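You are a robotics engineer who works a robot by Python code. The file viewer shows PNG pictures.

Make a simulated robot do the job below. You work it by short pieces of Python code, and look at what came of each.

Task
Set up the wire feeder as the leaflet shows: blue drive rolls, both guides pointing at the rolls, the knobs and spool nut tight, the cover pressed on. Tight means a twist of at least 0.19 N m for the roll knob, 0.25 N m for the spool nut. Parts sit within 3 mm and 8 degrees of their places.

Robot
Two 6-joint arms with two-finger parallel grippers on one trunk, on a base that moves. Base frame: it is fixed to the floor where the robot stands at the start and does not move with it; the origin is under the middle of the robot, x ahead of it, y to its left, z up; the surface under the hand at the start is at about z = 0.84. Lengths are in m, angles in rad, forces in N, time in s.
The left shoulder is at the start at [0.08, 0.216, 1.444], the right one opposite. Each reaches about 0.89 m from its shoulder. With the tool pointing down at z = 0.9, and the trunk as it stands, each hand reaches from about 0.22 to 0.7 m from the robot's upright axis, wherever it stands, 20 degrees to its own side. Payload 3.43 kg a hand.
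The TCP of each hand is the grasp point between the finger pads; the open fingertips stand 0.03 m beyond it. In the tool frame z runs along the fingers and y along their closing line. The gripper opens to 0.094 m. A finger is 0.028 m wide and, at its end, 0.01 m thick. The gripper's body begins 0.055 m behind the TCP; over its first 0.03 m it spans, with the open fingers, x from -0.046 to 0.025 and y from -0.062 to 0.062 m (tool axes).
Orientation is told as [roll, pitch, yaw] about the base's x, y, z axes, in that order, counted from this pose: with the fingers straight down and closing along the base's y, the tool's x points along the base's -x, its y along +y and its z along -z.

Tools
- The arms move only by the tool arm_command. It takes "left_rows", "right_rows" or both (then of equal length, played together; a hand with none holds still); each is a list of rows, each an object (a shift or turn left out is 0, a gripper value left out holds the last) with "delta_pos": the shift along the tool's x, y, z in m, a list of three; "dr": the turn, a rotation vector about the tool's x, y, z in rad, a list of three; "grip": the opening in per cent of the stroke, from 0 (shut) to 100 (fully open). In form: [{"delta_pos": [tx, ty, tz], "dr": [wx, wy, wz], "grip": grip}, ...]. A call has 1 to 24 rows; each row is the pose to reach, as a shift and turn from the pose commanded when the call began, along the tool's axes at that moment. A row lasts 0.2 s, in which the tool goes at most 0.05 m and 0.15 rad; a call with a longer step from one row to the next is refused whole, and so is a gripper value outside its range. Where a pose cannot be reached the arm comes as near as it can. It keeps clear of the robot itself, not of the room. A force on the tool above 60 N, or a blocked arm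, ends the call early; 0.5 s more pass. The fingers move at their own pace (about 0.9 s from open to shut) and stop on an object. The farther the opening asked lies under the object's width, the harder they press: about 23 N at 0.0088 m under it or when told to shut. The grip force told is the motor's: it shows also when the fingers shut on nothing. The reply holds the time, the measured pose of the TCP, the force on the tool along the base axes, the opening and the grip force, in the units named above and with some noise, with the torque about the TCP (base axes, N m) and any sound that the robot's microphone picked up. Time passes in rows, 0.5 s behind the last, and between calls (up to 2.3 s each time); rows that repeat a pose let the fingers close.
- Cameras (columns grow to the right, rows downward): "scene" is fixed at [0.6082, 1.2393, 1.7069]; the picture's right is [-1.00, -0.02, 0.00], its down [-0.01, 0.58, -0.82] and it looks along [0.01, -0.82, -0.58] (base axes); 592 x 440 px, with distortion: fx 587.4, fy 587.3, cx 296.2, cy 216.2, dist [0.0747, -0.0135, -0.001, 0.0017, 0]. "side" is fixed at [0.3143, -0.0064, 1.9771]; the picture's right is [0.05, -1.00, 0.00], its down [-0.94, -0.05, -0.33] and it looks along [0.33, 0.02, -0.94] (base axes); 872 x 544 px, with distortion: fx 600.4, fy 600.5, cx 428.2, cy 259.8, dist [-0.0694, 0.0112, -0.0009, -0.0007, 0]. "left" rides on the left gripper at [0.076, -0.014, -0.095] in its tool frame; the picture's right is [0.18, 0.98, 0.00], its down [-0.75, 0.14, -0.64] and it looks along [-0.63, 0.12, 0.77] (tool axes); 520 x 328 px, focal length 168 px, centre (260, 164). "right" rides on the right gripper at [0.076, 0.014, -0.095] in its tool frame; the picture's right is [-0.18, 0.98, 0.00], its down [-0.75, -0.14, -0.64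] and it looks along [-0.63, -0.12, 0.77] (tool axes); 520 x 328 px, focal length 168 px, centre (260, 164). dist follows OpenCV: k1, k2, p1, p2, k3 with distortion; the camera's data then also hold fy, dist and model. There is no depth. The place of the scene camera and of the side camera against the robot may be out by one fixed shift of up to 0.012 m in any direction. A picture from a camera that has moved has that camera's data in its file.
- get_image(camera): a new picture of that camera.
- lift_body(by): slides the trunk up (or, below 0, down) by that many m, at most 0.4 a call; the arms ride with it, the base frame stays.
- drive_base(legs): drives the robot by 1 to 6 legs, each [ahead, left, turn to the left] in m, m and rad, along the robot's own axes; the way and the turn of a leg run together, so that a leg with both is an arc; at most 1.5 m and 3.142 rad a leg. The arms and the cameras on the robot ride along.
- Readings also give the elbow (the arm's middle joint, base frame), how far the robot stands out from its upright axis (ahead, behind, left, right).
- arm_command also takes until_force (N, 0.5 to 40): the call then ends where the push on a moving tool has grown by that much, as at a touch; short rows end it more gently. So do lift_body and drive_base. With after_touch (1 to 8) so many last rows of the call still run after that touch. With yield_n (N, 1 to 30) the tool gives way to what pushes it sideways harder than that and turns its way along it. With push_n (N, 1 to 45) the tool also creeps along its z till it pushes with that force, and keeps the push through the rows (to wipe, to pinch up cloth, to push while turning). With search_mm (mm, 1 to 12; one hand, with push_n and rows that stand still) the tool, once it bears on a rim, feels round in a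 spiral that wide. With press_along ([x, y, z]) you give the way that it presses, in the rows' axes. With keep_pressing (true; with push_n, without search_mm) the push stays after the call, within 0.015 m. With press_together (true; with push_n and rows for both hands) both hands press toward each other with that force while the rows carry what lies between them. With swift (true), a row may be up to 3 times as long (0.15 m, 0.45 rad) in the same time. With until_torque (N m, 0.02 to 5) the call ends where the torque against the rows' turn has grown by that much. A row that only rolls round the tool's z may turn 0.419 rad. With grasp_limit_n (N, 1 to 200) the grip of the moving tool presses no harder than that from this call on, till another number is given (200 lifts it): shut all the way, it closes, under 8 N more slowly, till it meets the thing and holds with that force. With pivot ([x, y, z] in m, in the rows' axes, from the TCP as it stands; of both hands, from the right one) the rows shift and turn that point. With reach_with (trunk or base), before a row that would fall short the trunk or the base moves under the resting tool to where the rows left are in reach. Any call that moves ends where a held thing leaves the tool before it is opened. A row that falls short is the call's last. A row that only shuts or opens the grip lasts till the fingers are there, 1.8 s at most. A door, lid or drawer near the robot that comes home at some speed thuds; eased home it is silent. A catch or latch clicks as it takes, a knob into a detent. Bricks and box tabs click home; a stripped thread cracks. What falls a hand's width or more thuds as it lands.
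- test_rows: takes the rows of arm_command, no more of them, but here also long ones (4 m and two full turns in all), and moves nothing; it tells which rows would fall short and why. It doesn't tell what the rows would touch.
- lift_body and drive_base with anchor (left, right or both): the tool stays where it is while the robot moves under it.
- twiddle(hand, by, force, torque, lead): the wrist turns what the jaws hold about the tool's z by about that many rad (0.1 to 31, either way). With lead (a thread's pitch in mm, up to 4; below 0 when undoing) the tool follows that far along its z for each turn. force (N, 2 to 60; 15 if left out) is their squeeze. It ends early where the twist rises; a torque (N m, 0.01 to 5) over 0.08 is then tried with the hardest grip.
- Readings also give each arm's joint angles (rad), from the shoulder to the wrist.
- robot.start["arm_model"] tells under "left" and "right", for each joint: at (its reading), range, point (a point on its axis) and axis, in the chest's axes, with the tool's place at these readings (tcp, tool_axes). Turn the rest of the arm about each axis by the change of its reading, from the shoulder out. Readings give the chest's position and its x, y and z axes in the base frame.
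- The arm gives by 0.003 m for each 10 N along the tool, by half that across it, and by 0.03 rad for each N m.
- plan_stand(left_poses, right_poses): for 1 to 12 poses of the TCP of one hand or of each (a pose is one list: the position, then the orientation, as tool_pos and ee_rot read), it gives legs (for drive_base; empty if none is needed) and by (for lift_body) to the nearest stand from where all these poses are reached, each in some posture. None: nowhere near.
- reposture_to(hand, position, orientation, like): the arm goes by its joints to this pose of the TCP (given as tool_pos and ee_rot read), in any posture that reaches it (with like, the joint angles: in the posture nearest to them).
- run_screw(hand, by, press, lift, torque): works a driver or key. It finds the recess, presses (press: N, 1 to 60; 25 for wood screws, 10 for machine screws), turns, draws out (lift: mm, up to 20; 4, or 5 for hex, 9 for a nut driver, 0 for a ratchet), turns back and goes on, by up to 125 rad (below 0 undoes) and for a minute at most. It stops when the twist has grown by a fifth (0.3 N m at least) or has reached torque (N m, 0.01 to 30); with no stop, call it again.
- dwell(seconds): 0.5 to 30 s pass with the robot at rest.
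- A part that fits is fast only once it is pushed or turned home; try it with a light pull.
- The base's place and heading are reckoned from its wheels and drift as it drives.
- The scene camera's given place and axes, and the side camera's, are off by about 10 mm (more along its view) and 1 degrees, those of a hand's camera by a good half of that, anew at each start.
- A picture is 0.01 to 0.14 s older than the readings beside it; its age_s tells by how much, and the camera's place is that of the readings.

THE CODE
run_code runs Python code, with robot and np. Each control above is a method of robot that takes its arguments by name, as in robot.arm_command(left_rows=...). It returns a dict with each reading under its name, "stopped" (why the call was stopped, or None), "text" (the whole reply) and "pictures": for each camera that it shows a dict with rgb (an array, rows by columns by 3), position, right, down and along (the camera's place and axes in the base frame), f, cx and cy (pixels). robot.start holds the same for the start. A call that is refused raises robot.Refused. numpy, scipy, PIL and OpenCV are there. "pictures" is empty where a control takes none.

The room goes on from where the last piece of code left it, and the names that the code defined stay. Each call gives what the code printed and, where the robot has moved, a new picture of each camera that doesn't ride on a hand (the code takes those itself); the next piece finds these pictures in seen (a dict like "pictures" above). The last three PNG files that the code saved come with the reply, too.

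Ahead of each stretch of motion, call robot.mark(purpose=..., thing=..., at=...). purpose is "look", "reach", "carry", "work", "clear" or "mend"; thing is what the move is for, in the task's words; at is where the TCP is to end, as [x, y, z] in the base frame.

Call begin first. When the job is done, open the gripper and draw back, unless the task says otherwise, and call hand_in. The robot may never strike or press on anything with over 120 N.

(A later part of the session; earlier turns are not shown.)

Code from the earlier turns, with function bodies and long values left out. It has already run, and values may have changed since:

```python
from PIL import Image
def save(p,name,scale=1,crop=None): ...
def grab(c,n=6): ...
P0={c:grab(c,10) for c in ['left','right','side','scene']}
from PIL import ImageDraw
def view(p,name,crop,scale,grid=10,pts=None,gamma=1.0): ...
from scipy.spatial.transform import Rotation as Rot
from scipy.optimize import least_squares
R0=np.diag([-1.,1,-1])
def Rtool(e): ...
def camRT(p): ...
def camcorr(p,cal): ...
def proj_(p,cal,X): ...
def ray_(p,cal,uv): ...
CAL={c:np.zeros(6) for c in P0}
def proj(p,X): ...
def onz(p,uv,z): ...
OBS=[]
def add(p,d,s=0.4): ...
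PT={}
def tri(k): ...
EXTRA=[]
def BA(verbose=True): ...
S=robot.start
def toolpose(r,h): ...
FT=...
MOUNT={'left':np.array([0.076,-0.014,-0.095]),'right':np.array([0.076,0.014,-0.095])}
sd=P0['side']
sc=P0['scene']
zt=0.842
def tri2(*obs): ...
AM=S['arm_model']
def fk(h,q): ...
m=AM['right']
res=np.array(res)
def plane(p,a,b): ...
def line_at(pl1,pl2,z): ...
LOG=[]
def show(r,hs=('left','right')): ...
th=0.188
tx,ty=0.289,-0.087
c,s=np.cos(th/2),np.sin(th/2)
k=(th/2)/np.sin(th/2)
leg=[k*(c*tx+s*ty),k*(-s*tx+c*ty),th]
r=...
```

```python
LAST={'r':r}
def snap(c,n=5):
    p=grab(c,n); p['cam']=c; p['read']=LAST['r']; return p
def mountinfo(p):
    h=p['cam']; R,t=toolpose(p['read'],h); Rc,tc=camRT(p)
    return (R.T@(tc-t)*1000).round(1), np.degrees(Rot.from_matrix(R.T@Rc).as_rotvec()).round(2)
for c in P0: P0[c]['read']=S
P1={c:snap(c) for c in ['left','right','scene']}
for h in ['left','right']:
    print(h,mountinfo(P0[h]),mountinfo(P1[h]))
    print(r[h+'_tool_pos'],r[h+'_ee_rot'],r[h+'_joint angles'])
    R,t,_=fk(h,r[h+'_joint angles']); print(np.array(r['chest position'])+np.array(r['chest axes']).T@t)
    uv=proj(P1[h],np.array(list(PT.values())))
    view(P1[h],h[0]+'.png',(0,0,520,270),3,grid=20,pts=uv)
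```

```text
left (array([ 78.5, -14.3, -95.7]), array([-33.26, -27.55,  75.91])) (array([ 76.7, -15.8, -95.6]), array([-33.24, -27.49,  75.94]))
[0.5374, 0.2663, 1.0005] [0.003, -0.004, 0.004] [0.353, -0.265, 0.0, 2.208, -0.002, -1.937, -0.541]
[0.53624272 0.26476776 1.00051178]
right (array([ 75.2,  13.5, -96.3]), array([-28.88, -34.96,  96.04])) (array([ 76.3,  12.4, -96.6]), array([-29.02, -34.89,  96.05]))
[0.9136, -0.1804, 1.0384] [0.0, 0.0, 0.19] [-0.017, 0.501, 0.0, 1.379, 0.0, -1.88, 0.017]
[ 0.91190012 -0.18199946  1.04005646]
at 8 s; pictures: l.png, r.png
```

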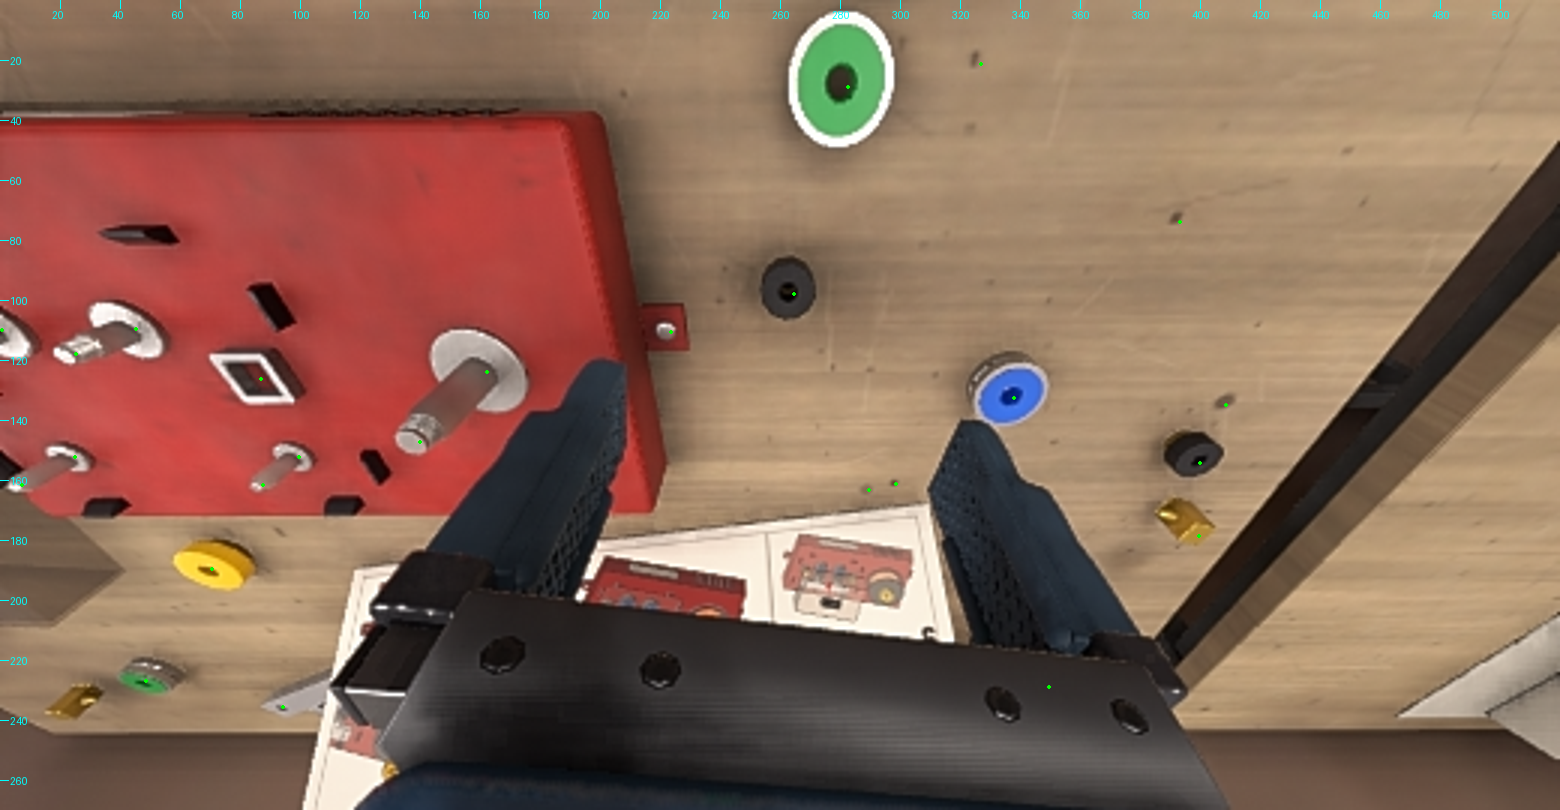

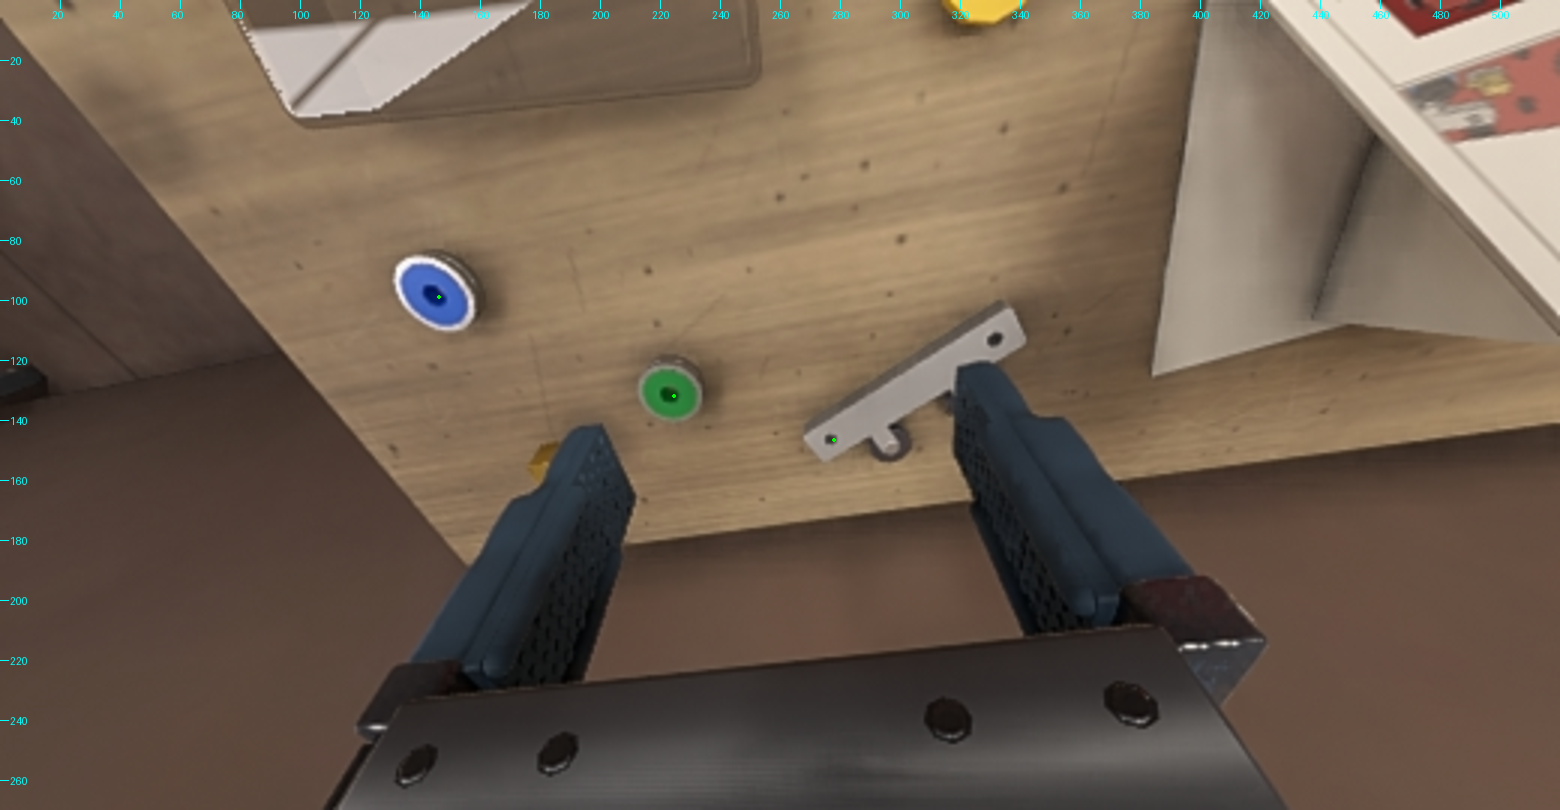

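```python
from scipy.ndimage import map_coordinates, gaussian_filter
RM={}
for h in ['left','right']:
    RM[h]=Rot.from_matrix([toolpose(p['read'],h)[0].T@camRT(p)[0] for p in (P0[h],P1[h])]).mean().as_matrix()
def toolof(p):
    h=p['cam']; Rc,tc=camRT(p); R=Rc@RM[h].T; return R,tc-R@MOUNT[h]
def sample(p,X,order=3):
    uv=proj(p,X.reshape(-1,3))-0.5
    a=p['rgb'].astype(float)
    return np.stack([map_coordinates(a[...,k],[uv[:,1],uv[:,0]],order=order,mode='constant') for k in range(3)],-1).reshape(X.shape[:-1]+(3,))
def ortho(p,c,half=0.03,res=0.00025,ang=0.0,half2=None):
    # picture up = +x turned by ang, picture left = +y
    n=int(round(half/res)); m=int(round((half2 or half)/res))
    a=-(np.arange(-n,n)+.5)*res; b=-(np.arange(-m,m)+.5)*res
    A,B=np.meshgrid(a,b,indexing='ij')
    ex=np.array([np.cos(ang),np.sin(ang),0]);ey=np.array([-np.sin(ang),np.cos(ang),0])
    return np.clip(sample(p,np.array(c)+A[...,None]*ex+B[...,None]*ey),0,255)
def circ(p,c,rad,search=0.004,fitr=True,arc=None,dr=0.0006):
    c=np.array(c,float); res=0.0002; half=rad+search+0.003
    o=ortho(p,c,half,res); n=o.shape[0]//2
    th=np.linspace(0,2*np.pi,72,endpoint=False) if arc is None else np.radians(np.linspace(arc[0],arc[1],50))
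    def score(x):
        def s(r):
            I=n-.5-(x[0]+r*np.cos(th))/res; J=n-.5-(x[1]+r*np.sin(th))/res
            return np.stack([map_coordinates(o[...,k],[I,J],order=1,mode='nearest') for k in range(3)],-1)
        d=np.linalg.norm(s(x[2]+dr)-s(x[2]-dr),axis=1)
        return np.mean(d**0.8)
    g=np.arange(-search,search+1e-9,0.0005)
    best=max(((score((a,b,rad)),a,b) for a in g for b in g))
    from scipy.optimize import minimize
    if fitr:
        s=minimize(lambda x:-score(x/1000),np.array([best[1],best[2],rad])*1000,method='Nelder-Mead',options=dict(xatol=0.01,fatol=1e-3,initial_simplex=np.array([best[1],best[2],rad])*1000+np.r_[np.zeros((1,3)),np.eye(3)*.3])); x=s.x/1000
    else:
        s=minimize(lambda x:-score((x[0]/1000,x[1]/1000,rad)),np.array(best[1:])*1000,method='Nelder-Mead',options=dict(xatol=0.01,fatol=1e-3,initial_simplex=np.array(best[1:])*1000+np.r_[np.zeros((1,2)),np.eye(2)*.3])); x=np.r_[s.x/1000,rad]
    return c+np.r_[x[:2],0],x[2],-s.fun
def montage(items,name,cols=5,size=280):
    rows=(len(items)+cols-1)//cols
    im=Image.new('RGB',(cols*size,rows*size))
    for i,(p,c,half,rad,lab) in enumerate(items):
        o=Image.fromarray(ortho(p,c,half,2*half/size).astype(np.uint8)).resize((size,size)); d=ImageDraw.Draw(o); m=size/2
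        for rr in np.atleast_1d(rad):
            q=rr/half*m
            for t in np.linspace(0,2*np.pi,24,endpoint=False): d.ellipse([m+q*np.cos(t)-.8,m+q*np.sin(t)-.8,m+q*np.cos(t)+.8,m+q*np.sin(t)+.8],fill=(0,255,0))
        d.line([(m-4,m),(m+4,m)],fill=(0,255,0)); d.line([(m,m-4),(m,m+4)],fill=(0,255,0)); d.text((2,2),lab,fill=(0,255,255))
        im.paste(o,((i%cols)*size,(i//cols)*size))
    im.save(name)
RAD=dict(spF=0.020,spT=0.005,rLF=0.012,rRF=0.012,rLT=0.0035,rRT=0.0035,pLF=0.008,pRF=0.008,nut=0.02,gL=0.0145,gR=0.0145,bL=0.0145,bR=0.0145,k1=0.012,k2=0.012,barR=0.0043)
items=[]
for p,ks in [(P0['left'],['spF','spT','rLF','rLT','pLF','nut','gL','bL','k1','k2']),(P0['right'],['rLF','rRF','rLT','rRT','pLF','pRF']),(P1['right'],['bR','gR','barR'])]:
    for k in ks:
        c,rr,s=circ(p,PT[k],RAD[k],0.003); print(p['cam'],k,((c-PT[k])*1000).round(1),round(rr*1000,1),round(s))
        items.append((p,c,0.025,rr,k))
montage(items,'a.png')
```

```text
left spF [ 0.5 -0.1  0. ] 19.9 47
left spT [ 0.8 -0.2  0. ] 5.1 50
left rLF [0.4 0.  0. ] 11.7 54
left rLT [ 0.7 -0.6  0. ] 3.2 71
left pLF [0.  0.4 0. ] 7.8 41
left nut [-0.3  0.7  0. ] 19.8 18
left gL [-2.8 -0.4  0. ] 14.8 32
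left bL [ 0.3 -0.   0. ] 16.6 34
left k1 [0.5 0.2 0. ] 12.6 28
left k2 [0.3 0.2 0. ] 12.7 28
right rLF [ 0.5 -0.2  0. ] 12.0 44
right rRF [ 0.4 -0.3  0. ] 11.9 43
right rLT [0.8 0.8 0. ] 3.1 43
right rRT [0.6 0.5 0. ] 3.1 42
right pLF [0.3 0.2 0. ] 8.1 31
right pRF [ 0.3 -0.1  0. ] 8.2 27
right bR [-0.5 -1.9  0. ] 16.4 45
right gR [-2.  -0.5  0. ] 17.8 17
right barR [-0.6 -2.4  0. ] 3.9 31
at 8 s; pictures: a.png
```

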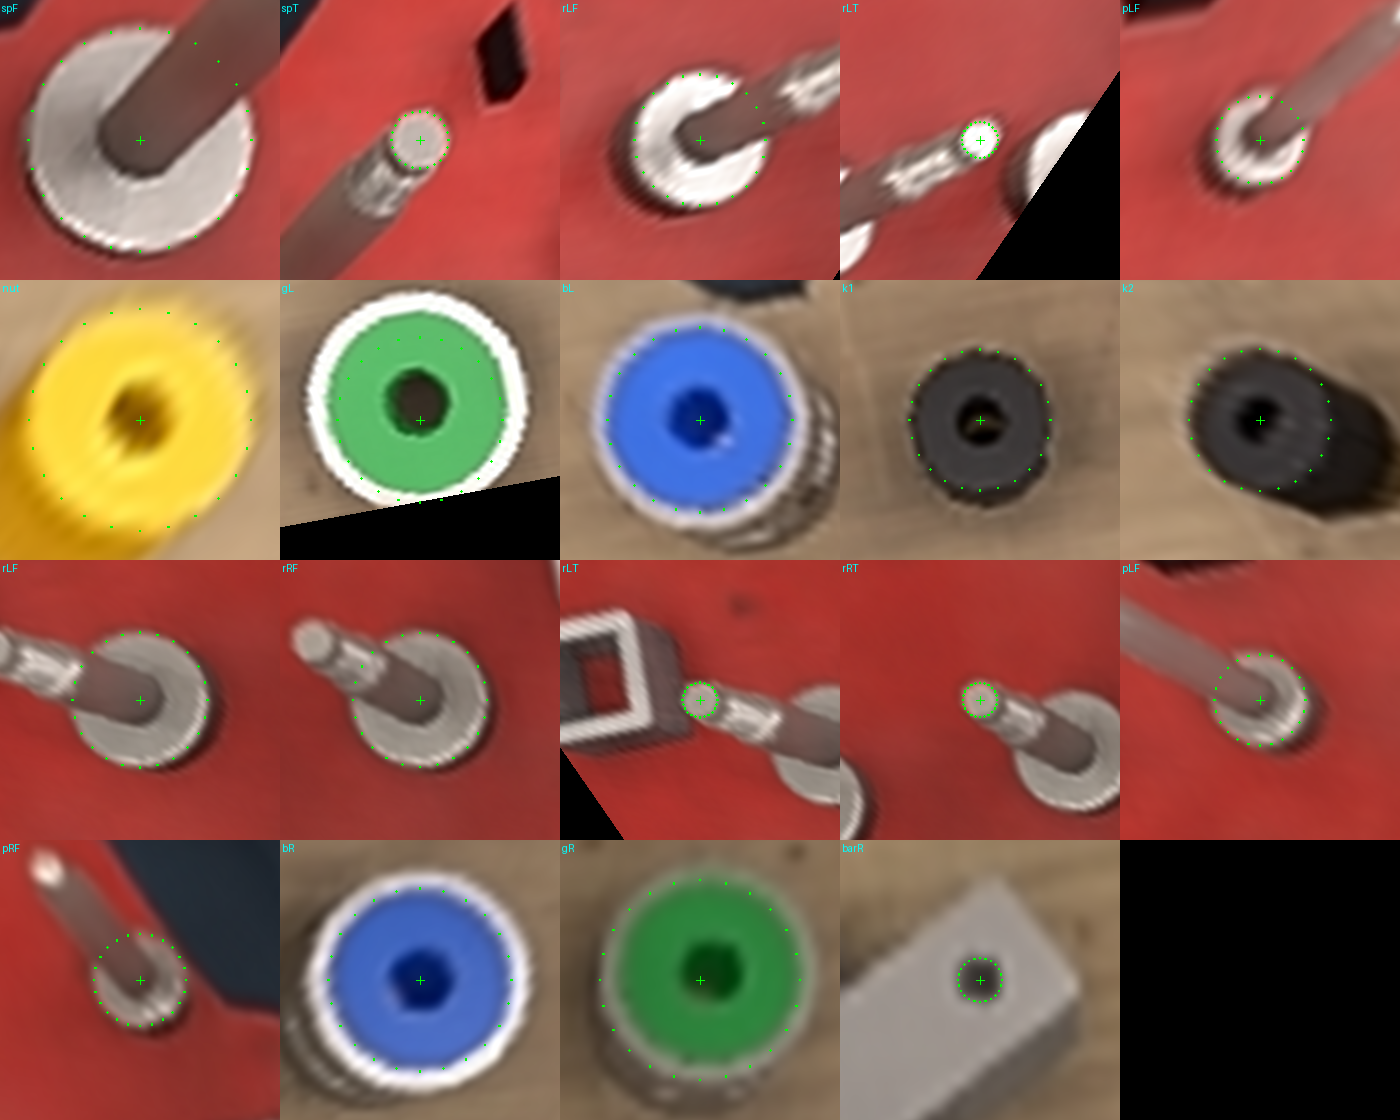

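```python
from scipy.ndimage import maximum_filter
RAD.update(gL=0.0165,gR=0.0165,bL=0.0165,bR=0.0165,k1=0.0126,k2=0.0126,rLT=0.0032,rRT=0.0032,barR=0.004,barL=0.004)
IM=[]   # all pictures used
for c in P0: P0[c]['stand']=0; IM.append(P0[c])
for c in ['left','right']: P1[c]['stand']=1; IM.append(P1[c])
DR=np.zeros(3); ZT=[0.8428]
def camcorr(p,cal,dr=None,eps=None):
    R,t=camRT(p)
    R,t=R@Rot.from_rotvec(cal[3:6]).as_matrix(), t+R@cal[:3]
    if p.get('stand',1)==0 or p['cam'] in('side','scene'):
        d=DR if dr is None else dr
        Q=Rot.from_rotvec([0,0,d[2]]).as_matrix(); c=np.array([0.6,0,0])
        R=Q@R; t=Q@(t-c)+c+np.r_[d[:2],0]
    e=p.get('eps') if eps is None else eps
    if e is not None: t=t+e
    return R,t
def projRT(p,R,t,X):
    Y=(np.atleast_2d(X)-t)@R
    x=Y[:,0]/Y[:,2]; y=Y[:,1]/Y[:,2]
    if 'dist' in p:
        k1,k2,p1,p2,k3=p['dist']; r2=x*x+y*y; k=1+k1*r2+k2*r2*r2
        x,y=x*k+2*p1*x*y+p2*(r2+2*x*x), y*k+p1*(r2+2*y*y)+2*p2*x*y
    return np.stack([p['f']*x+p['cx'],p.get('fy',p['f'])*y+p['cy']],1)
def dots(p):
    a=p['rgb'].astype(float); g=a.mean(2)
    out=[]
    d=(gaussian_filter(g,2.5)-gaussian_filter(g,0.8))/gaussian_filter(g,2.5)
    ys,xs=np.nonzero((d==maximum_filter(d,7))&(d>0.055))
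    for y,x in zip(ys,xs):
        if not(6<=y<a.shape[0]-6 and 6<=x<a.shape[1]-6): continue
        w=a[y-6:y+7,x-6:x+7]; ring=np.concatenate([w[0],w[-1],w[:,0],w[:,-1]])
        m=ring.mean(0)
        if ring.mean(1).std()>0.07*m.mean() or not(1.1<m[0]/m[1]<1.32 and 1.2<m[0]/m[2]<1.9 and m[1]/m[2]>1.12) or m.mean()<70: continue
        gw=g[y-4:y+5,x-4:x+5]; q=np.clip(ring.mean()-gw-0.4*(ring.mean()-gw.min()),0,None)
        yy,xx=np.mgrid[-4:5,-4:5]; uv=np.array([x+.5+(q*xx).sum()/q.sum(),y+.5+(q*yy).sum()/q.sum()])
        X=onz(p,uv,ZT[0]); u=X[0]*.982+X[1]*.187; v=-X[0]*.187+X[1]*.982
        if 0.445<u<1.05 and -0.64<v<0.485 and (p['cam'] in('side','scene') or np.linalg.norm(X-p['position'])<0.45): out.append((uv,X))
    return out
DOT={k:PT[k] for k in PT if k[0]=='t'}
def adddots(p,tol=0.004,s=0.35):
    n=0
    for uv,X in dots(p):
        ks=list(DOT); D=np.array([np.linalg.norm((PT.get(k,DOT[k])-X)[:2]) for k in ks]); i=D.argmin()
        if D[i]<tol:
            if not any(o[0] is p and o[1]==ks[i] for o in OBS): OBS.append((p,ks[i],uv,s)); n+=1
        elif D[i]>0.008:
            k='t%d'%(len(DOT)+1); DOT[k]=X; OBS.append((p,k,uv,s))
    return n
def addcirc(p,ks,search=0.003,s=0.25,name=None):
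    items=[]
    for k in ks:
        c,rr,sc_=circ(p,PT[k],RAD[k],search)
        OBS[:]=[o for o in OBS if not(o[0] is p and o[1]==k)]
        OBS.append((p,k,proj(p,c)[0],s)); items.append((p,c,0.025,rr,k+' %.1f %.1f r%.1f'%(*((c-PT[k])[:2]*1000),rr*1000)))
    return items
FG=np.array([0.0135,0.03])
from scipy.sparse import lil_matrix
def BA(verbose=True,se=0.0004):
    global DR,FG
    cnt={}
    for o in OBS: cnt[o[1]]=cnt.get(o[1],0)+1
    keys=sorted(k for k in cnt if cnt[k]>1)
    tk=[k for k in keys if k[0]=='t']; ok=[k for k in keys if k[0]!='t']
    cams=['left','right','side','scene']
    groups={}
    for o in OBS:
        if o[1] in keys: groups.setdefault(id(o[0]),[]).append(o)
    G=list(groups.values()); allk=ok+tk; idx={k:i for i,k in enumerate(allk)}
    GI=[(g[0][0],np.array([idx[o[1]] for o in g]),np.array([o[2] for o in g]),np.array([o[3] for o in g])[:,None]) for g in G]
    x0=np.concatenate([CAL[c] for c in cams]+[DR,ZT,FG]+[g[0].get('eps',np.zeros(3)) for g in GI]+[PT[k] if k in PT else tri(k) for k in ok]+[(PT[k] if k in PT else DOT[k])[:2] for k in tk])
    n0=30+3*len(GI); n1=n0+3*len(ok)
    def pts(x): return np.r_[x[n0:n1].reshape(-1,3),np.c_[x[n1:].reshape(-1,2),np.full(len(tk),x[27])]]
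    def f(x):
        cal={c:x[6*i:6*i+6] for i,c in enumerate(cams)}; X=pts(x); r=[]
        for j,(p,ii,uv,s) in enumerate(GI):
            R,t=camcorr(p,cal[p['cam']],x[24:27],x[30+3*j:33+3*j]); r.append(((projRT(p,R,t,X[ii])-uv)/s).ravel())
        r.append(x[30:n0]/se)
        for c in cams:
            s=(0.004,0.007) if c in('left','right') else (0.012,0.012)
            r.append(cal[c][:3]/s[0]); r.append(cal[c][3:]/s[1])
        r.append(x[24:27]/[0.01,0.01,0.01]); r.append((x[28:30]-[0.014,0.03])/[0.001,0.0007])
        for h in FT:
            Rc=RM[h]@Rot.from_rotvec(cal[h][3:]).as_matrix(); tc=MOUNT[h]+RM[h]@cal[h][:3]
            Y=np.array([[s[0]*x[28],s[1]*0.047,x[29]] for s,_ in FT[h]])
            r.append(((projRT(P0[h],Rc,tc,Y)-np.array([u for _,u in FT[h]]))/0.4).ravel())
        for grp in [['gL','gR','bL','bR'],['k1','k2'],['rLF','rRF'],['rLT','rRT'],['sL','sR'],['pLT','pRT'],['pLF','pRF'],['scL','scR'],['barL','barR']]:
            z=np.array([X[idx[k],2] for k in grp if k in idx]); r.append((z-z.mean())/0.0002)
        for a in ['sp','rL','rR','pL','pR']: r.append((X[idx[a+'F'],:2]-X[idx[a+'T'],:2])/0.0002)
        for e in EXTRA: r.append(np.atleast_1d(e(x,X,idx)))
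        return np.concatenate(r)
    s=least_squares(f,x0,loss='soft_l1',x_scale=0.001,max_nfev=25); x=s.x
    for i,c in enumerate(cams): CAL[c]=x[6*i:6*i+6].copy()
    DR=x[24:27].copy(); ZT[0]=x[27]; FG=x[28:30].copy(); X=pts(x)
    for k in allk: PT[k]=X[idx[k]].copy()
    for j,g in enumerate(GI): g[0]['eps']=x[30+3*j:33+3*j].copy()
    if verbose:
        print('cost',round(s.cost,1),len(s.fun),'dots',len(tk),'DR',(DR*1000).round(1),'zt',round(ZT[0],4),'FG',FG.round(4))
        for c in cams: print(c,np.round(CAL[c][:3]*1000,1),np.round(np.degrees(CAL[c][3:]),2))
        print('eps',[(g[0]['cam'][0],(g[0]['eps']*1000).round(1).tolist()) for g in GI])
        for k in ok: print(k,np.round(PT[k],4).tolist(),[ (o[0]['cam'][:2],np.round(proj(o[0],PT[k])[0]-o[2],1).tolist()) for o in OBS if o[1]==k and np.abs(proj(o[0],PT[k])[0]-o[2]).max()>0.7])
np.set_printoptions(suppress=True,linewidth=200)
PT['barL']=np.array([0.9507,-0.0542,0.8569]); add(P0['side'],dict(barL=(467.2,157.7)))
it=addcirc(P0['left'],['spF','spT','rLF','rLT','pLF','bL','k1'])+addcirc(P0['right'],['rLF','rRF','rLT','rRT','pLF','pRF'])
it+=addcirc(P1['left'],['spF','spT','rLF','rLT','pLF','bL','k1','gL'],0.004)+addcirc(P1['right'],['bR','gR','barR','barL'],0.004)
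montage(it,'a.png',7,200)
for p in [P0['side'],P0['left'],P0['right'],P1['left'],P1['right'],P0['scene']]: print(p['cam'],adddots(p,0.0045))
import time; t0=time.time(); BA(); print(time.time()-t0)
```

```text
side 0
left 3
right 2
left 17
right 13
scene 6
cost 29.3 429 dots 37 DR [-0.2 -2.8  3.5] zt 0.8375 FG [0.013  0.0298]
left [-2.4 -2.5 -0.7] [ 0.27 -0.37  0.  ]
right [-1.  -4.9  6.4] [ 0.42  0.48 -0.23]
side [ 4.  -9.   5.9] [-0.03 -0.34  0.44]
scene [-8.1  1.9 -3.2] [-0.4   0.26  0.72]
eps [('l', [0.2, -0.1, 0.4]), ('r', [-0.2, 0.1, -0.2]), ('s', [0.0, 0.0, 0.0]), ('s', [0.0, -0.0, -0.0]), ('l', [-0.2, -0.1, -0.3]), ('r', [0.2, 0.1, 0.2])]
bL [0.5672, 0.3934, 0.8533] []
bR [0.9292, -0.3648, 0.8533] []
barL [0.9506, -0.0582, 0.8515] []
barR [1.0195, -0.1466, 0.8515] []
gL [0.4572, 0.2694, 0.8533] []
gR [0.9866, -0.247, 0.8533] []
guL [0.6317, 0.5502, 0.8653] []
k1 [0.5347, 0.2648, 0.8566] []
k2 [0.585, 0.5198, 0.8566] []
nut [0.7997, -0.1023, 0.8569] []
pLF [0.6476, 0.0354, 0.8916] []
pLT [0.6475, 0.0353, 0.9142] []
pRF [0.6687, -0.0749, 0.8916] []
pRT [0.6686, -0.0749, 0.9143] []
rLF [0.5892, -0.0043, 0.8917] []
rLT [0.5892, -0.0043, 0.9156] []
rRF [0.5998, -0.0596, 0.8917] []
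rRT [0.5997, -0.0595, 0.9156] []
sL [0.6008, 0.0406, 0.8957] []
sR [0.6274, -0.097, 0.8957] []
scL [0.5688, 0.2074, 0.8438] []
scR [0.6375, -0.1506, 0.8438] []
spF [0.5829, 0.1351, 0.8904] []
spT [0.583, 0.1352, 0.9448] []
spool [0.793, 0.5298, 0.8829] []
5.851801156997681
at 8 s; pictures: a.png
```

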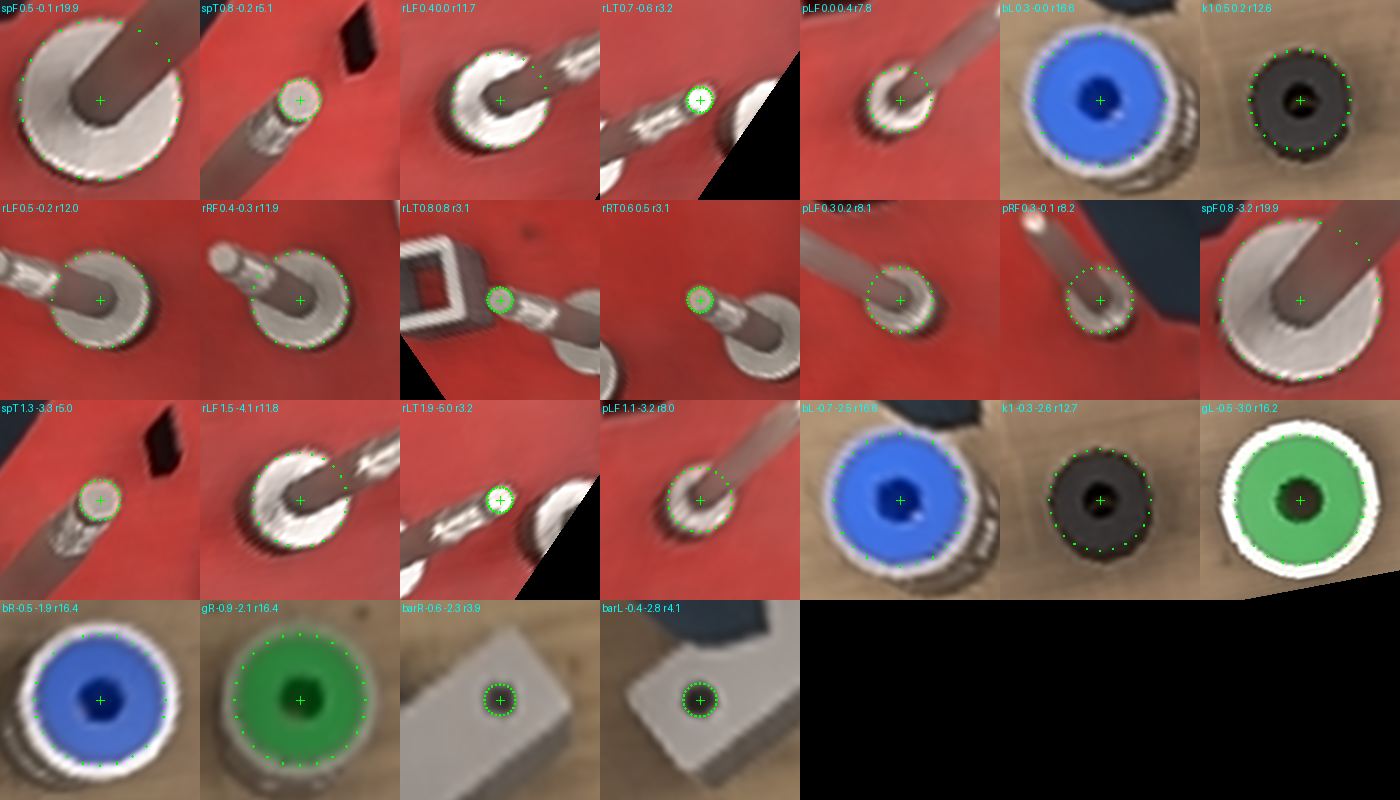

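```python
TH=np.arctan2(*(lambda d:(d[0],-d[1]))(PT['pRF']-PT['pLF']+PT['sR']-PT['sL'])); print('feeder heading',np.degrees(TH))
U=np.array([np.cos(TH),np.sin(TH),0]);V=np.array([-np.sin(TH),np.cos(TH),0]);Z=np.array([0,0,1.])
def pose(h):
    p=robot.get_image(camera=h)['pictures'][h]; p=dict(p); p['cam']=h
    return toolof(p)
def yawof(R): return np.arctan2(-R[1,0],-R[0,0])
def Ry(psi): return Rot.from_rotvec([0,0,psi]).as_matrix()@R0
def pct(w): return float(np.clip(w/0.094*100,0,100))
def blend(P,rad):
    # polyline with rounded corners, densely sampled; P rows = x,y,z,yaw
    P=[np.array(p,float) for p in P]; out=[P[0]]
    for i in range(1,len(P)-1):
        a,b,c=P[i-1],P[i],P[i+1]; la=np.linalg.norm((a-b)[:3]); lc=np.linalg.norm((c-b)[:3])
        fa=min(0.5 if i>1 else 0.7,rad/max(la,1e-9)); fc=min(0.5 if i<len(P)-2 else 0.7,rad/max(lc,1e-9))
        s=b+(a-b)*fa; e=b+(c-b)*fc
        out+=list(np.linspace(out[-1],s,20))[1:]
        out+=[(1-t)**2*s+2*t*(1-t)*b+t*t*e for t in np.linspace(0,1,20)[1:]]
    out+=list(np.linspace(out[-1],P[-1],20))[1:]
    return np.array(out)
def cost_(D,step,rstep): return np.r_[0,np.cumsum(np.maximum(np.linalg.norm(np.diff(D[:,:3],axis=0),axis=1)/step,np.abs(np.diff(D[:,3]))/rstep)+1e-9)]
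def prof(n):
    w=np.ones(n)
    if n>=5: w[0]=0.55; w[-1]=0.35; w[-2]=0.75
    elif n>=2: w[-1]=0.55
    return w
def plan(moves,step=0.045,rstep=0.135,rad=0.04,nmin=1):
    # moves: hand -> dict(wp=[(pos,yaw or None)...], grip=opening in m or None)
    out={};need=nmin
    for h,m in moves.items():
        R,t=pose(h); y0=yawof(R); P=[np.r_[t,y0]]
        for pos,y in m['wp']:
            if y is None: y=P[-1][3]
            elif not m.get('raw'): y=P[-1][3]+(y-P[-1][3]+np.pi)%(2*np.pi)-np.pi
            P.append(np.r_[pos,y])
        D=blend(P,m.get('rad',rad)); c=cost_(D,step,rstep); n=1
        while prof(n).sum()<c[-1]: n+=1
        need=max(need,n); out[h]=dict(R=R,t=t,D=D,c=c,y0=y0)
    for h,o in out.items():
        s=np.cumsum(prof(need)); s=s/s[-1]*o['c'][-1]
        o['Q']=np.stack([np.interp(s,o['c'],o['D'][:,k]) for k in range(4)],1)
        tilt=Rot.from_matrix(o['R']@Ry(o['y0']).T).as_rotvec()
        keep=moves[h].get('keeptilt',False); tt=np.array(moves[h].get('tilt',np.zeros(3)))
        o['Rs']=[Rot.from_rotvec(tilt if keep else tilt+(tt-tilt)*(i+1)/need).as_matrix()@Ry(q[3]) for i,q in enumerate(o['Q'])]
        o['grip']=moves[h].get('grip'); o['gfrom']=moves[h].get('gfrom',0)
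    return out,need
def rowsof(o,i0,i1):
    R,t=(o['R'],o['t']) if i0==0 else (o['Rs'][i0-1],o['Q'][i0-1,:3]); rows=[]
    for i in range(i0,i1):
        row=dict(delta_pos=(R.T@(o['Q'][i,:3]-t)).tolist(),dr=Rot.from_matrix(R.T@o['Rs'][i]).as_rotvec().tolist())
        if o['grip'] is not None and i>=o['gfrom']: row['grip']=pct(o['grip'])
        rows.append(row)
    return rows
def go(moves,test=False,step=0.045,rstep=0.135,rad=0.04,nmin=1,hold=0,**kw):
    out,n=plan(moves,step,rstep,rad,nmin)
    if test:
        r=robot.test_rows(**{h+'_rows':rowsof(o,0,min(n,24)) for h,o in out.items()}); print(n,'rows:',r['text']); return r
    for i0 in range(0,n,24):
        rows={h+'_rows':rowsof(o,i0,min(n,i0+24)) for h,o in out.items()}
        if hold and i0+24>=n:
            for k in rows: rows[k]+=[rows[k][-1]]*min(hold,24-len(rows[k]))
        r=robot.arm_command(**rows,**kw); LAST['r']=r
        if r['stopped']: break
    show(r,tuple(moves))
    for h,o in out.items():
        R,t=pose(h); print(h,'rows',n,'true',t.round(4),'err mm',((t-o['Q'][-1,:3])*1000).round(1),'yaw',round(np.degrees(yawof(R)),1),'tilt',np.degrees(R[:2,2]).round(2))
    return r
def at(k,z): 
    q=PT[k] if isinstance(k,str) else k
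    return np.array([q[0],q[1],z])
mv={'left':dict(wp=[(at('bL',0.985),0.0),(at('bL',0.915),0.0)],grip=0.066,rad=0.06),
    'right':dict(wp=[(at('bR',0.99),np.radians(35)),(at('bR',0.915),np.radians(40))],grip=0.066,rad=0.06)}
go(mv,test=True)
robot.mark(purpose='reach',thing='blue drive rolls',at=at('bL',0.915).tolist())
r=go(mv)
P2={h:snap(h) for h in mv}
for h in mv:
    print(mountinfo(P2[h])); view(P2[h],h[0]+'.png',(0,0,520,270),3,grid=20,pts=proj(P2[h],np.array(list(PT.values()))))
```

```text
feeder heading 10.887067876971708
7 rows: every row is in reach
time: 9.9 | left_tool_pos: [0.5678, 0.3935, 0.9135] | left_ee_rot: [-0.002, -0.002, 0.003] | left_contact_force: [0.1, -0.1, 0.0] | left_ft_torque: [0.02, 0.01, 0.0] | left_width: 0.066 | left_finger_force: 0.0 | left_joint angles: [0.621, -0.002, 0.0, 1.681, 0.0, -1.679, -0.808] | right_tool_pos: [0.9294, -0.3633, 0.9136] | right_ee_rot: [0.001, -0.003, 0.693] | right_contact_force: [-0.3, 0.0, -0.7] | right_ft_torque: [-0.02, -0.01, -0.01] | right_width: 0.0657 | right_finger_force: 0.0 | right_joint angles: [0.333, 0.546, 0.0, 0.904, 0.002, -1.45, -0.836] | left joints allow a turn about the tool's z of: [2.094, -3.665] | right joints allow a turn about the tool's z of: [3.84, -2.094] | trunk travel left (down, up): [-0.815, 0.025] | robot x, y, heading: [0.2811, -0.0946, 0.193] | chest position: [0.2836, -0.0921, 1.4836]
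left rows 7 true [0.5674 0.3935 0.9137] err mm [ 0.3  0.1 -1.3] yaw 0.1 tilt [ 0.17 -0.15]
right rows 7 true [ 0.9297 -0.3634  0.9137] err mm [ 0.5  1.4 -1.3] yaw 39.7 tilt [0.12 0.22]
(array([ 76.5, -13.9, -95.1]), array([-33.25, -27.6 ,  75.94]))
(array([ 75.9,  13.7, -95. ]), array([-29.02, -34.95,  96.07]))
at 10 s; pictures: scene, side, l.png, r.png
```

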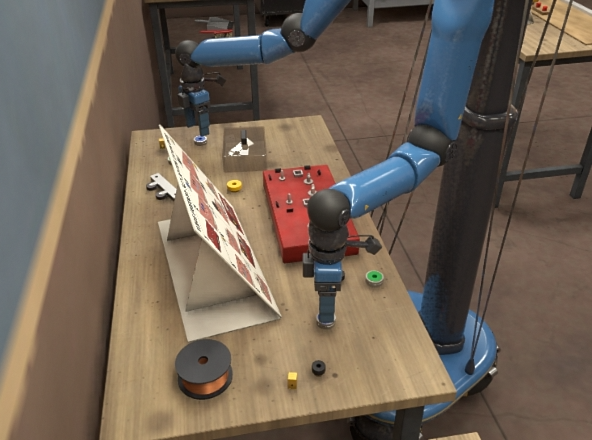

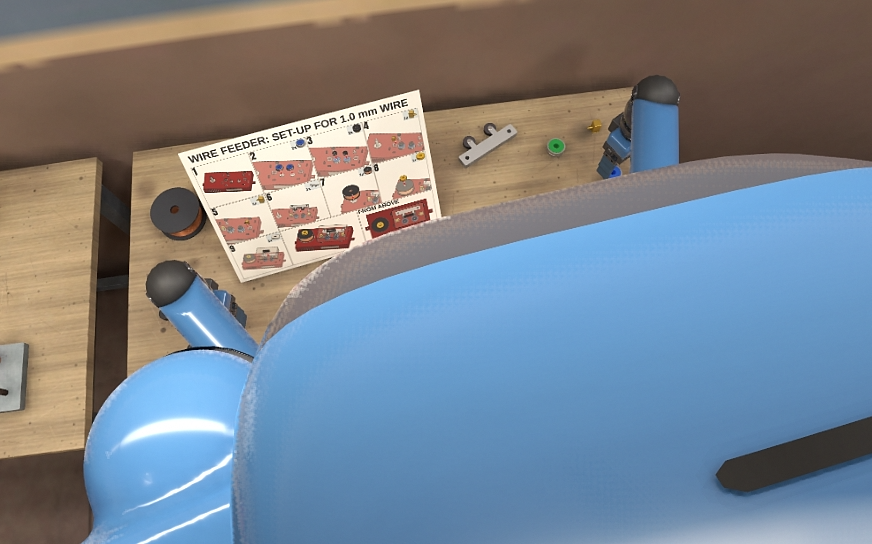

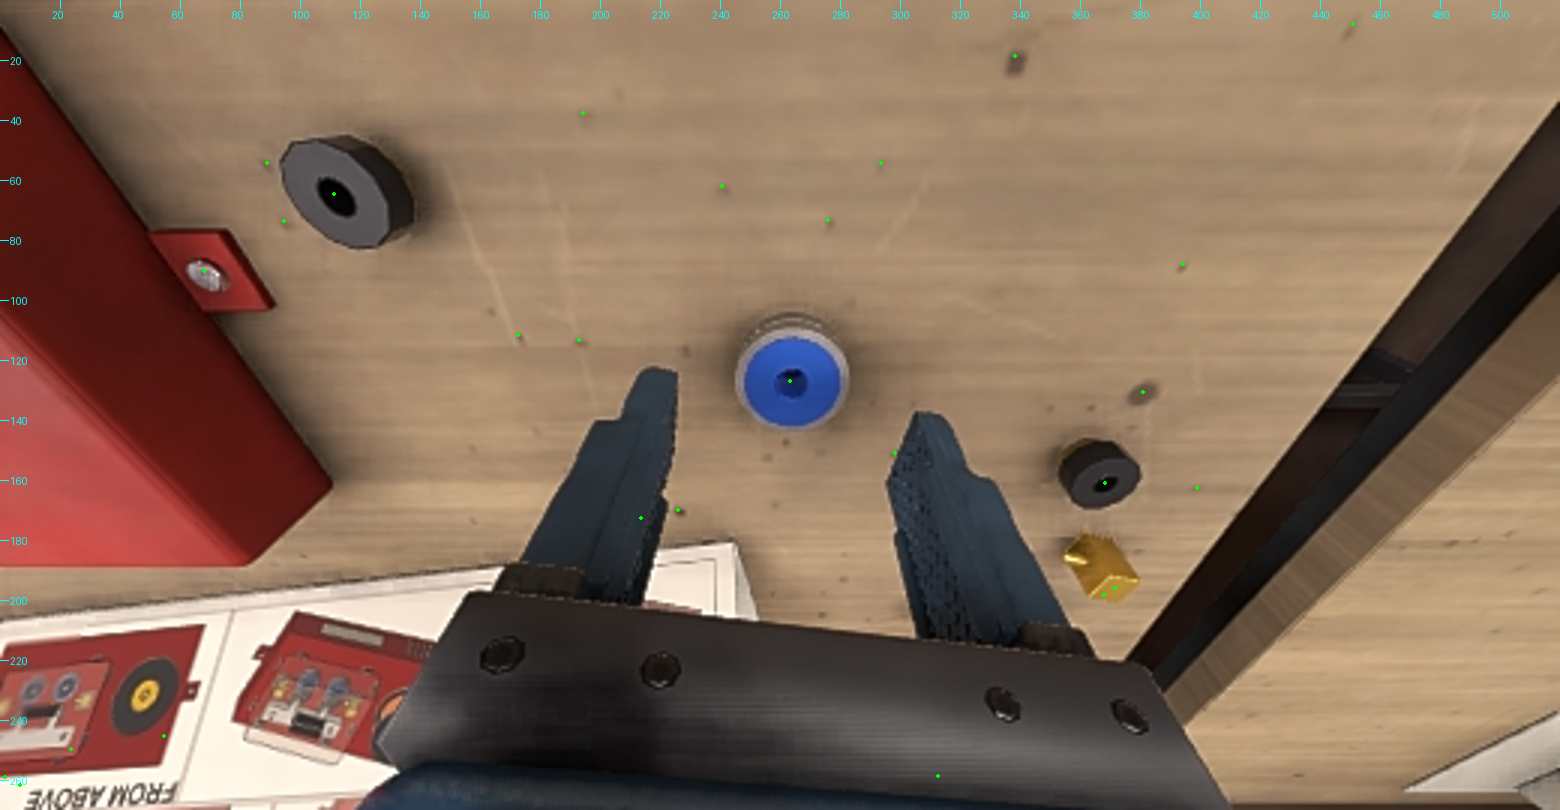

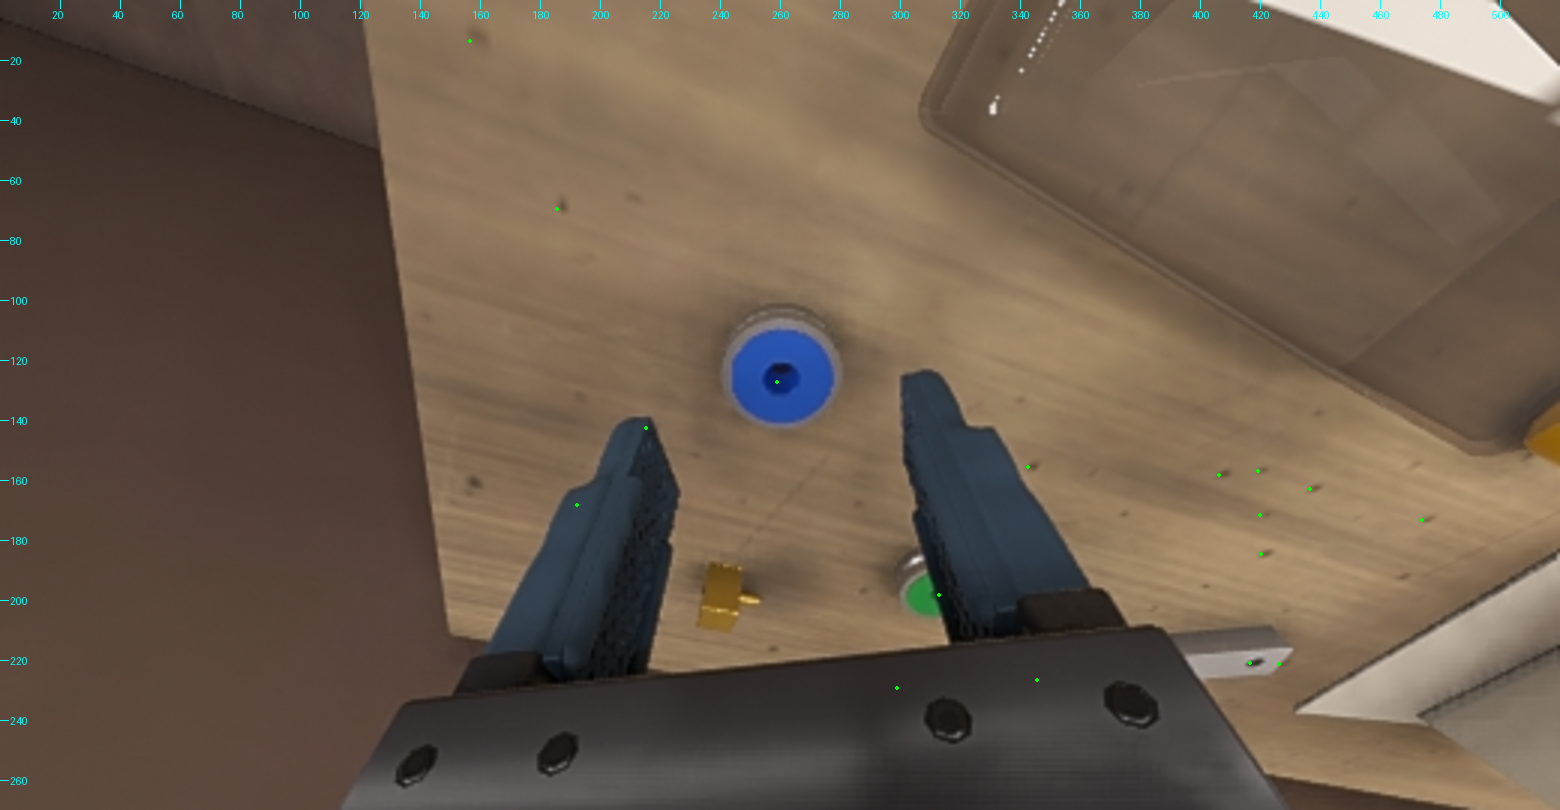

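```python
it=addcirc(P2['left'],['bL','k1','k2'])+addcirc(P2['right'],['bR'])
montage(it,'a.png',4,250)
for h in P2: print(adddots(P2[h]))
BA(se=0.001)
def readdiff(p):
    R,t=toolof(p); return ((np.array(p['read'][p['cam']+'_tool_pos'])-t)*1000).round(1)
for PP in (P0,P1,P2):
    for h in('left','right'): print(h,readdiff(PP[h]),(PP[h]['eps']*1000).round(1))
```

```text
11
15
cost 33.8 511 dots 45 DR [-0.2 -2.2  3.6] zt 0.8377 FG [0.013  0.0298]
left [-2.5 -2.6 -0.8] [ 0.24 -0.34  0.07]
right [-0.9 -4.9  6.5] [ 0.44  0.4  -0.2 ]
side [ 4.8 -7.9  6.5] [ 0.01 -0.38  0.5 ]
scene [-9.3  1.2 -2.7] [-0.42  0.31  0.75]
eps [('l', [0.4, -0.4, 0.4]), ('r', [-0.5, 0.4, -0.3]), ('s', [0.1, 0.0, 0.0]), ('s', [0.1, -0.0, -0.0]), ('l', [-0.0, 0.1, -0.4]), ('r', [-0.0, 1.0, 0.0]), ('l', [-0.8, -0.4, 0.3]), ('r', [0.9, -0.5, 0.0])]
bL [0.5677, 0.3942, 0.8531] []
bR [0.9287, -0.3642, 0.8531] []
barL [0.9503, -0.0577, 0.8515] []
barR [1.0191, -0.146, 0.8515] []
gL [0.4575, 0.2699, 0.8531] []
gR [0.9862, -0.2464, 0.8531] []
guL [0.6321, 0.5507, 0.8656] []
k1 [0.5347, 0.2651, 0.8571] []
k2 [0.5852, 0.5202, 0.857] []
nut [0.7995, -0.1017, 0.8567] []
pLF [0.6475, 0.0359, 0.8915] []
pLT [0.6474, 0.0358, 0.9141] []
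pRF [0.6685, -0.0742, 0.8915] []
pRT [0.6684, -0.0742, 0.9141] []
rLF [0.5891, -0.0037, 0.8916] []
rLT [0.5891, -0.0037, 0.9155] []
rRF [0.5996, -0.0588, 0.8916] []
rRT [0.5996, -0.0588, 0.9155] []
sL [0.6007, 0.0412, 0.8957] []
sR [0.6271, -0.0962, 0.8957] []
scL [0.569, 0.2079, 0.8439] []
scR [0.6372, -0.1498, 0.8439] []
spF [0.5829, 0.1356, 0.8905] []
spT [0.5829, 0.1356, 0.9448] []
spool [0.7933, 0.5301, 0.8831] []
left [ 2.4  0.3 -0.7] [ 0.4 -0.4  0.4]
right [-0.8  0.6 -1.3] [-0.5  0.4 -0.3]
left [ 0.7  1.8 -0.5] [-0.   0.1 -0.4]
right [-0.   1.5 -1.6] [-0.  1.  0.]
left [ 0.4 -0.  -0.2] [-0.8 -0.4  0.3]
right [-0.3  0.1 -0.1] [ 0.9 -0.5  0. ]
at 10 s; pictures: a.png
```

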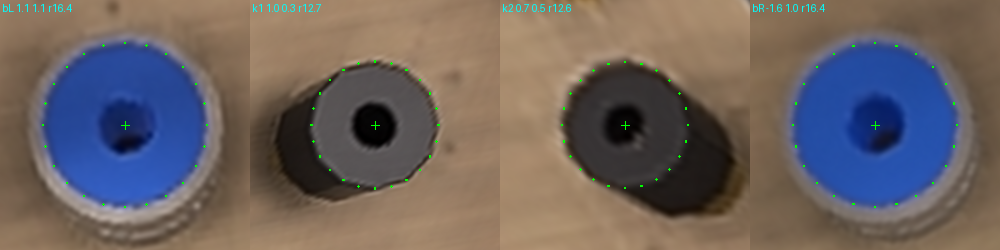

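```python
def go(moves,test=False,step=0.045,rstep=0.135,rad=0.04,nmin=1,hold=0,**kw):
    out,n=plan(moves,step,rstep,rad,nmin)
    if test:
        r=robot.test_rows(**{h+'_rows':rowsof(o,0,min(n,24)) for h,o in out.items()}); print(n,'rows:',r['text']); return r
    for i0 in range(0,n,24):
        rows={h+'_rows':rowsof(o,i0,min(n,i0+24)) for h,o in out.items()}
        if i0+24>=n:
            for h in out:
                k=h+'_rows'; last=dict(rows[k][-1])
                rows[k]+=[last]*min(hold,24-len(rows[k]))
                if any('end' in m for m in moves.values()):
                    e=dict(last)
                    if 'end' in moves[h]: e['grip']=pct(moves[h]['end'])
                    rows[k]+=[e]
        r=robot.arm_command(**rows,**kw); LAST['r']=r
        if r['stopped']: break
    show(r,tuple(moves))
    for h,o in out.items():
        R,t=pose(h); print(h,'rows',n,'true',t.round(4),'err mm',((t-o['Q'][-1,:3])*1000).round(1),'yaw',round(np.degrees(yawof(R)),1),'tilt',np.degrees(R[:2,2]).round(2))
    return r
mv={'left':dict(wp=[(at('bL',0.872)-P2['left']['eps'],None)],end=0),
    'right':dict(wp=[(at('bR',0.872)-P2['right']['eps'],None)],end=0)}
go(mv,test=True,step=0.022)
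robot.mark(purpose='reach',thing='blue drive rolls',at=at('bL',0.872).tolist())
r=go(mv,step=0.022,hold=1)
P3={h:snap(h) for h in mv}
it=[]
for h,k in (('left','bL'),('right','bR')):
    p=P3[h]; c,rr,s=circ(p,PT[k],0.0164,0.003); R,t=toolof(p); print(h,c,rr,(R.T@(c-t)*1000).round(1)); it.append((p,c,0.03,rr,k))
    view(p,h[0]+'.png',(160,80,370,220),5)
montage(it,'a.png',2,400)
```

```text
3 rows: every row is in reach
time: 12.3 | left_tool_pos: [0.5688, 0.3957, 0.8721] | left_ee_rot: [-0.002, 0.0, 0.003] | left_contact_force: [-0.8, 0.3, 1.1] | left_mean force: [-0.02, 0.03, 0.24] | left_ft_torque: [-0.01, 0.02, -0.01] | left_width: 0.0379 | left_finger_force: 23.6 | left_joint angles: [0.621, 0.014, 0.0, 1.536, -0.002, -1.55, -0.808] | right_tool_pos: [0.9261, -0.3635, 0.8726] | right_ee_rot: [-0.004, 0.002, 0.698] | right_contact_force: [-0.3, -0.2, -0.3] | right_mean force: [0.09, 0.01, -0.06] | right_ft_torque: [-0.01, 0.01, 0.0] | right_width: 0.0376 | right_finger_force: 22.5 | right_joint angles: [0.333, 0.597, 0.0, 0.682, -0.003, -1.279, -0.84] | left joints allow a turn about the tool's z of: [2.094, -3.665] | right joints allow a turn about the tool's z of: [3.84, -2.094] | trunk travel left (down, up): [-0.815, 0.025] | robot x, y, heading: [0.2811, -0.0946, 0.193] | chest position: [0.2837, -0.092, 1.4836]
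left rows 3 true [0.5686 0.3949 0.8718] err mm [0.  0.3 0.1] yaw 0.0 tilt [-0.14 -0.05]
right rows 3 true [ 0.9283 -0.3639  0.8733] err mm [ 0.6 -0.2  1.4] yaw 39.9 tilt [ 0.05 -0.21]
left [0.56663764 0.39512866 0.85311484] 0.01640456611154453 [ 1.9  0.3 18.7]
right [ 0.92945855 -0.36350198  0.85310418] 0.01656784218031233 [-1.1 -0.4 20.2]
at 12 s; pictures: scene, side, l.png, r.png, a.png
```

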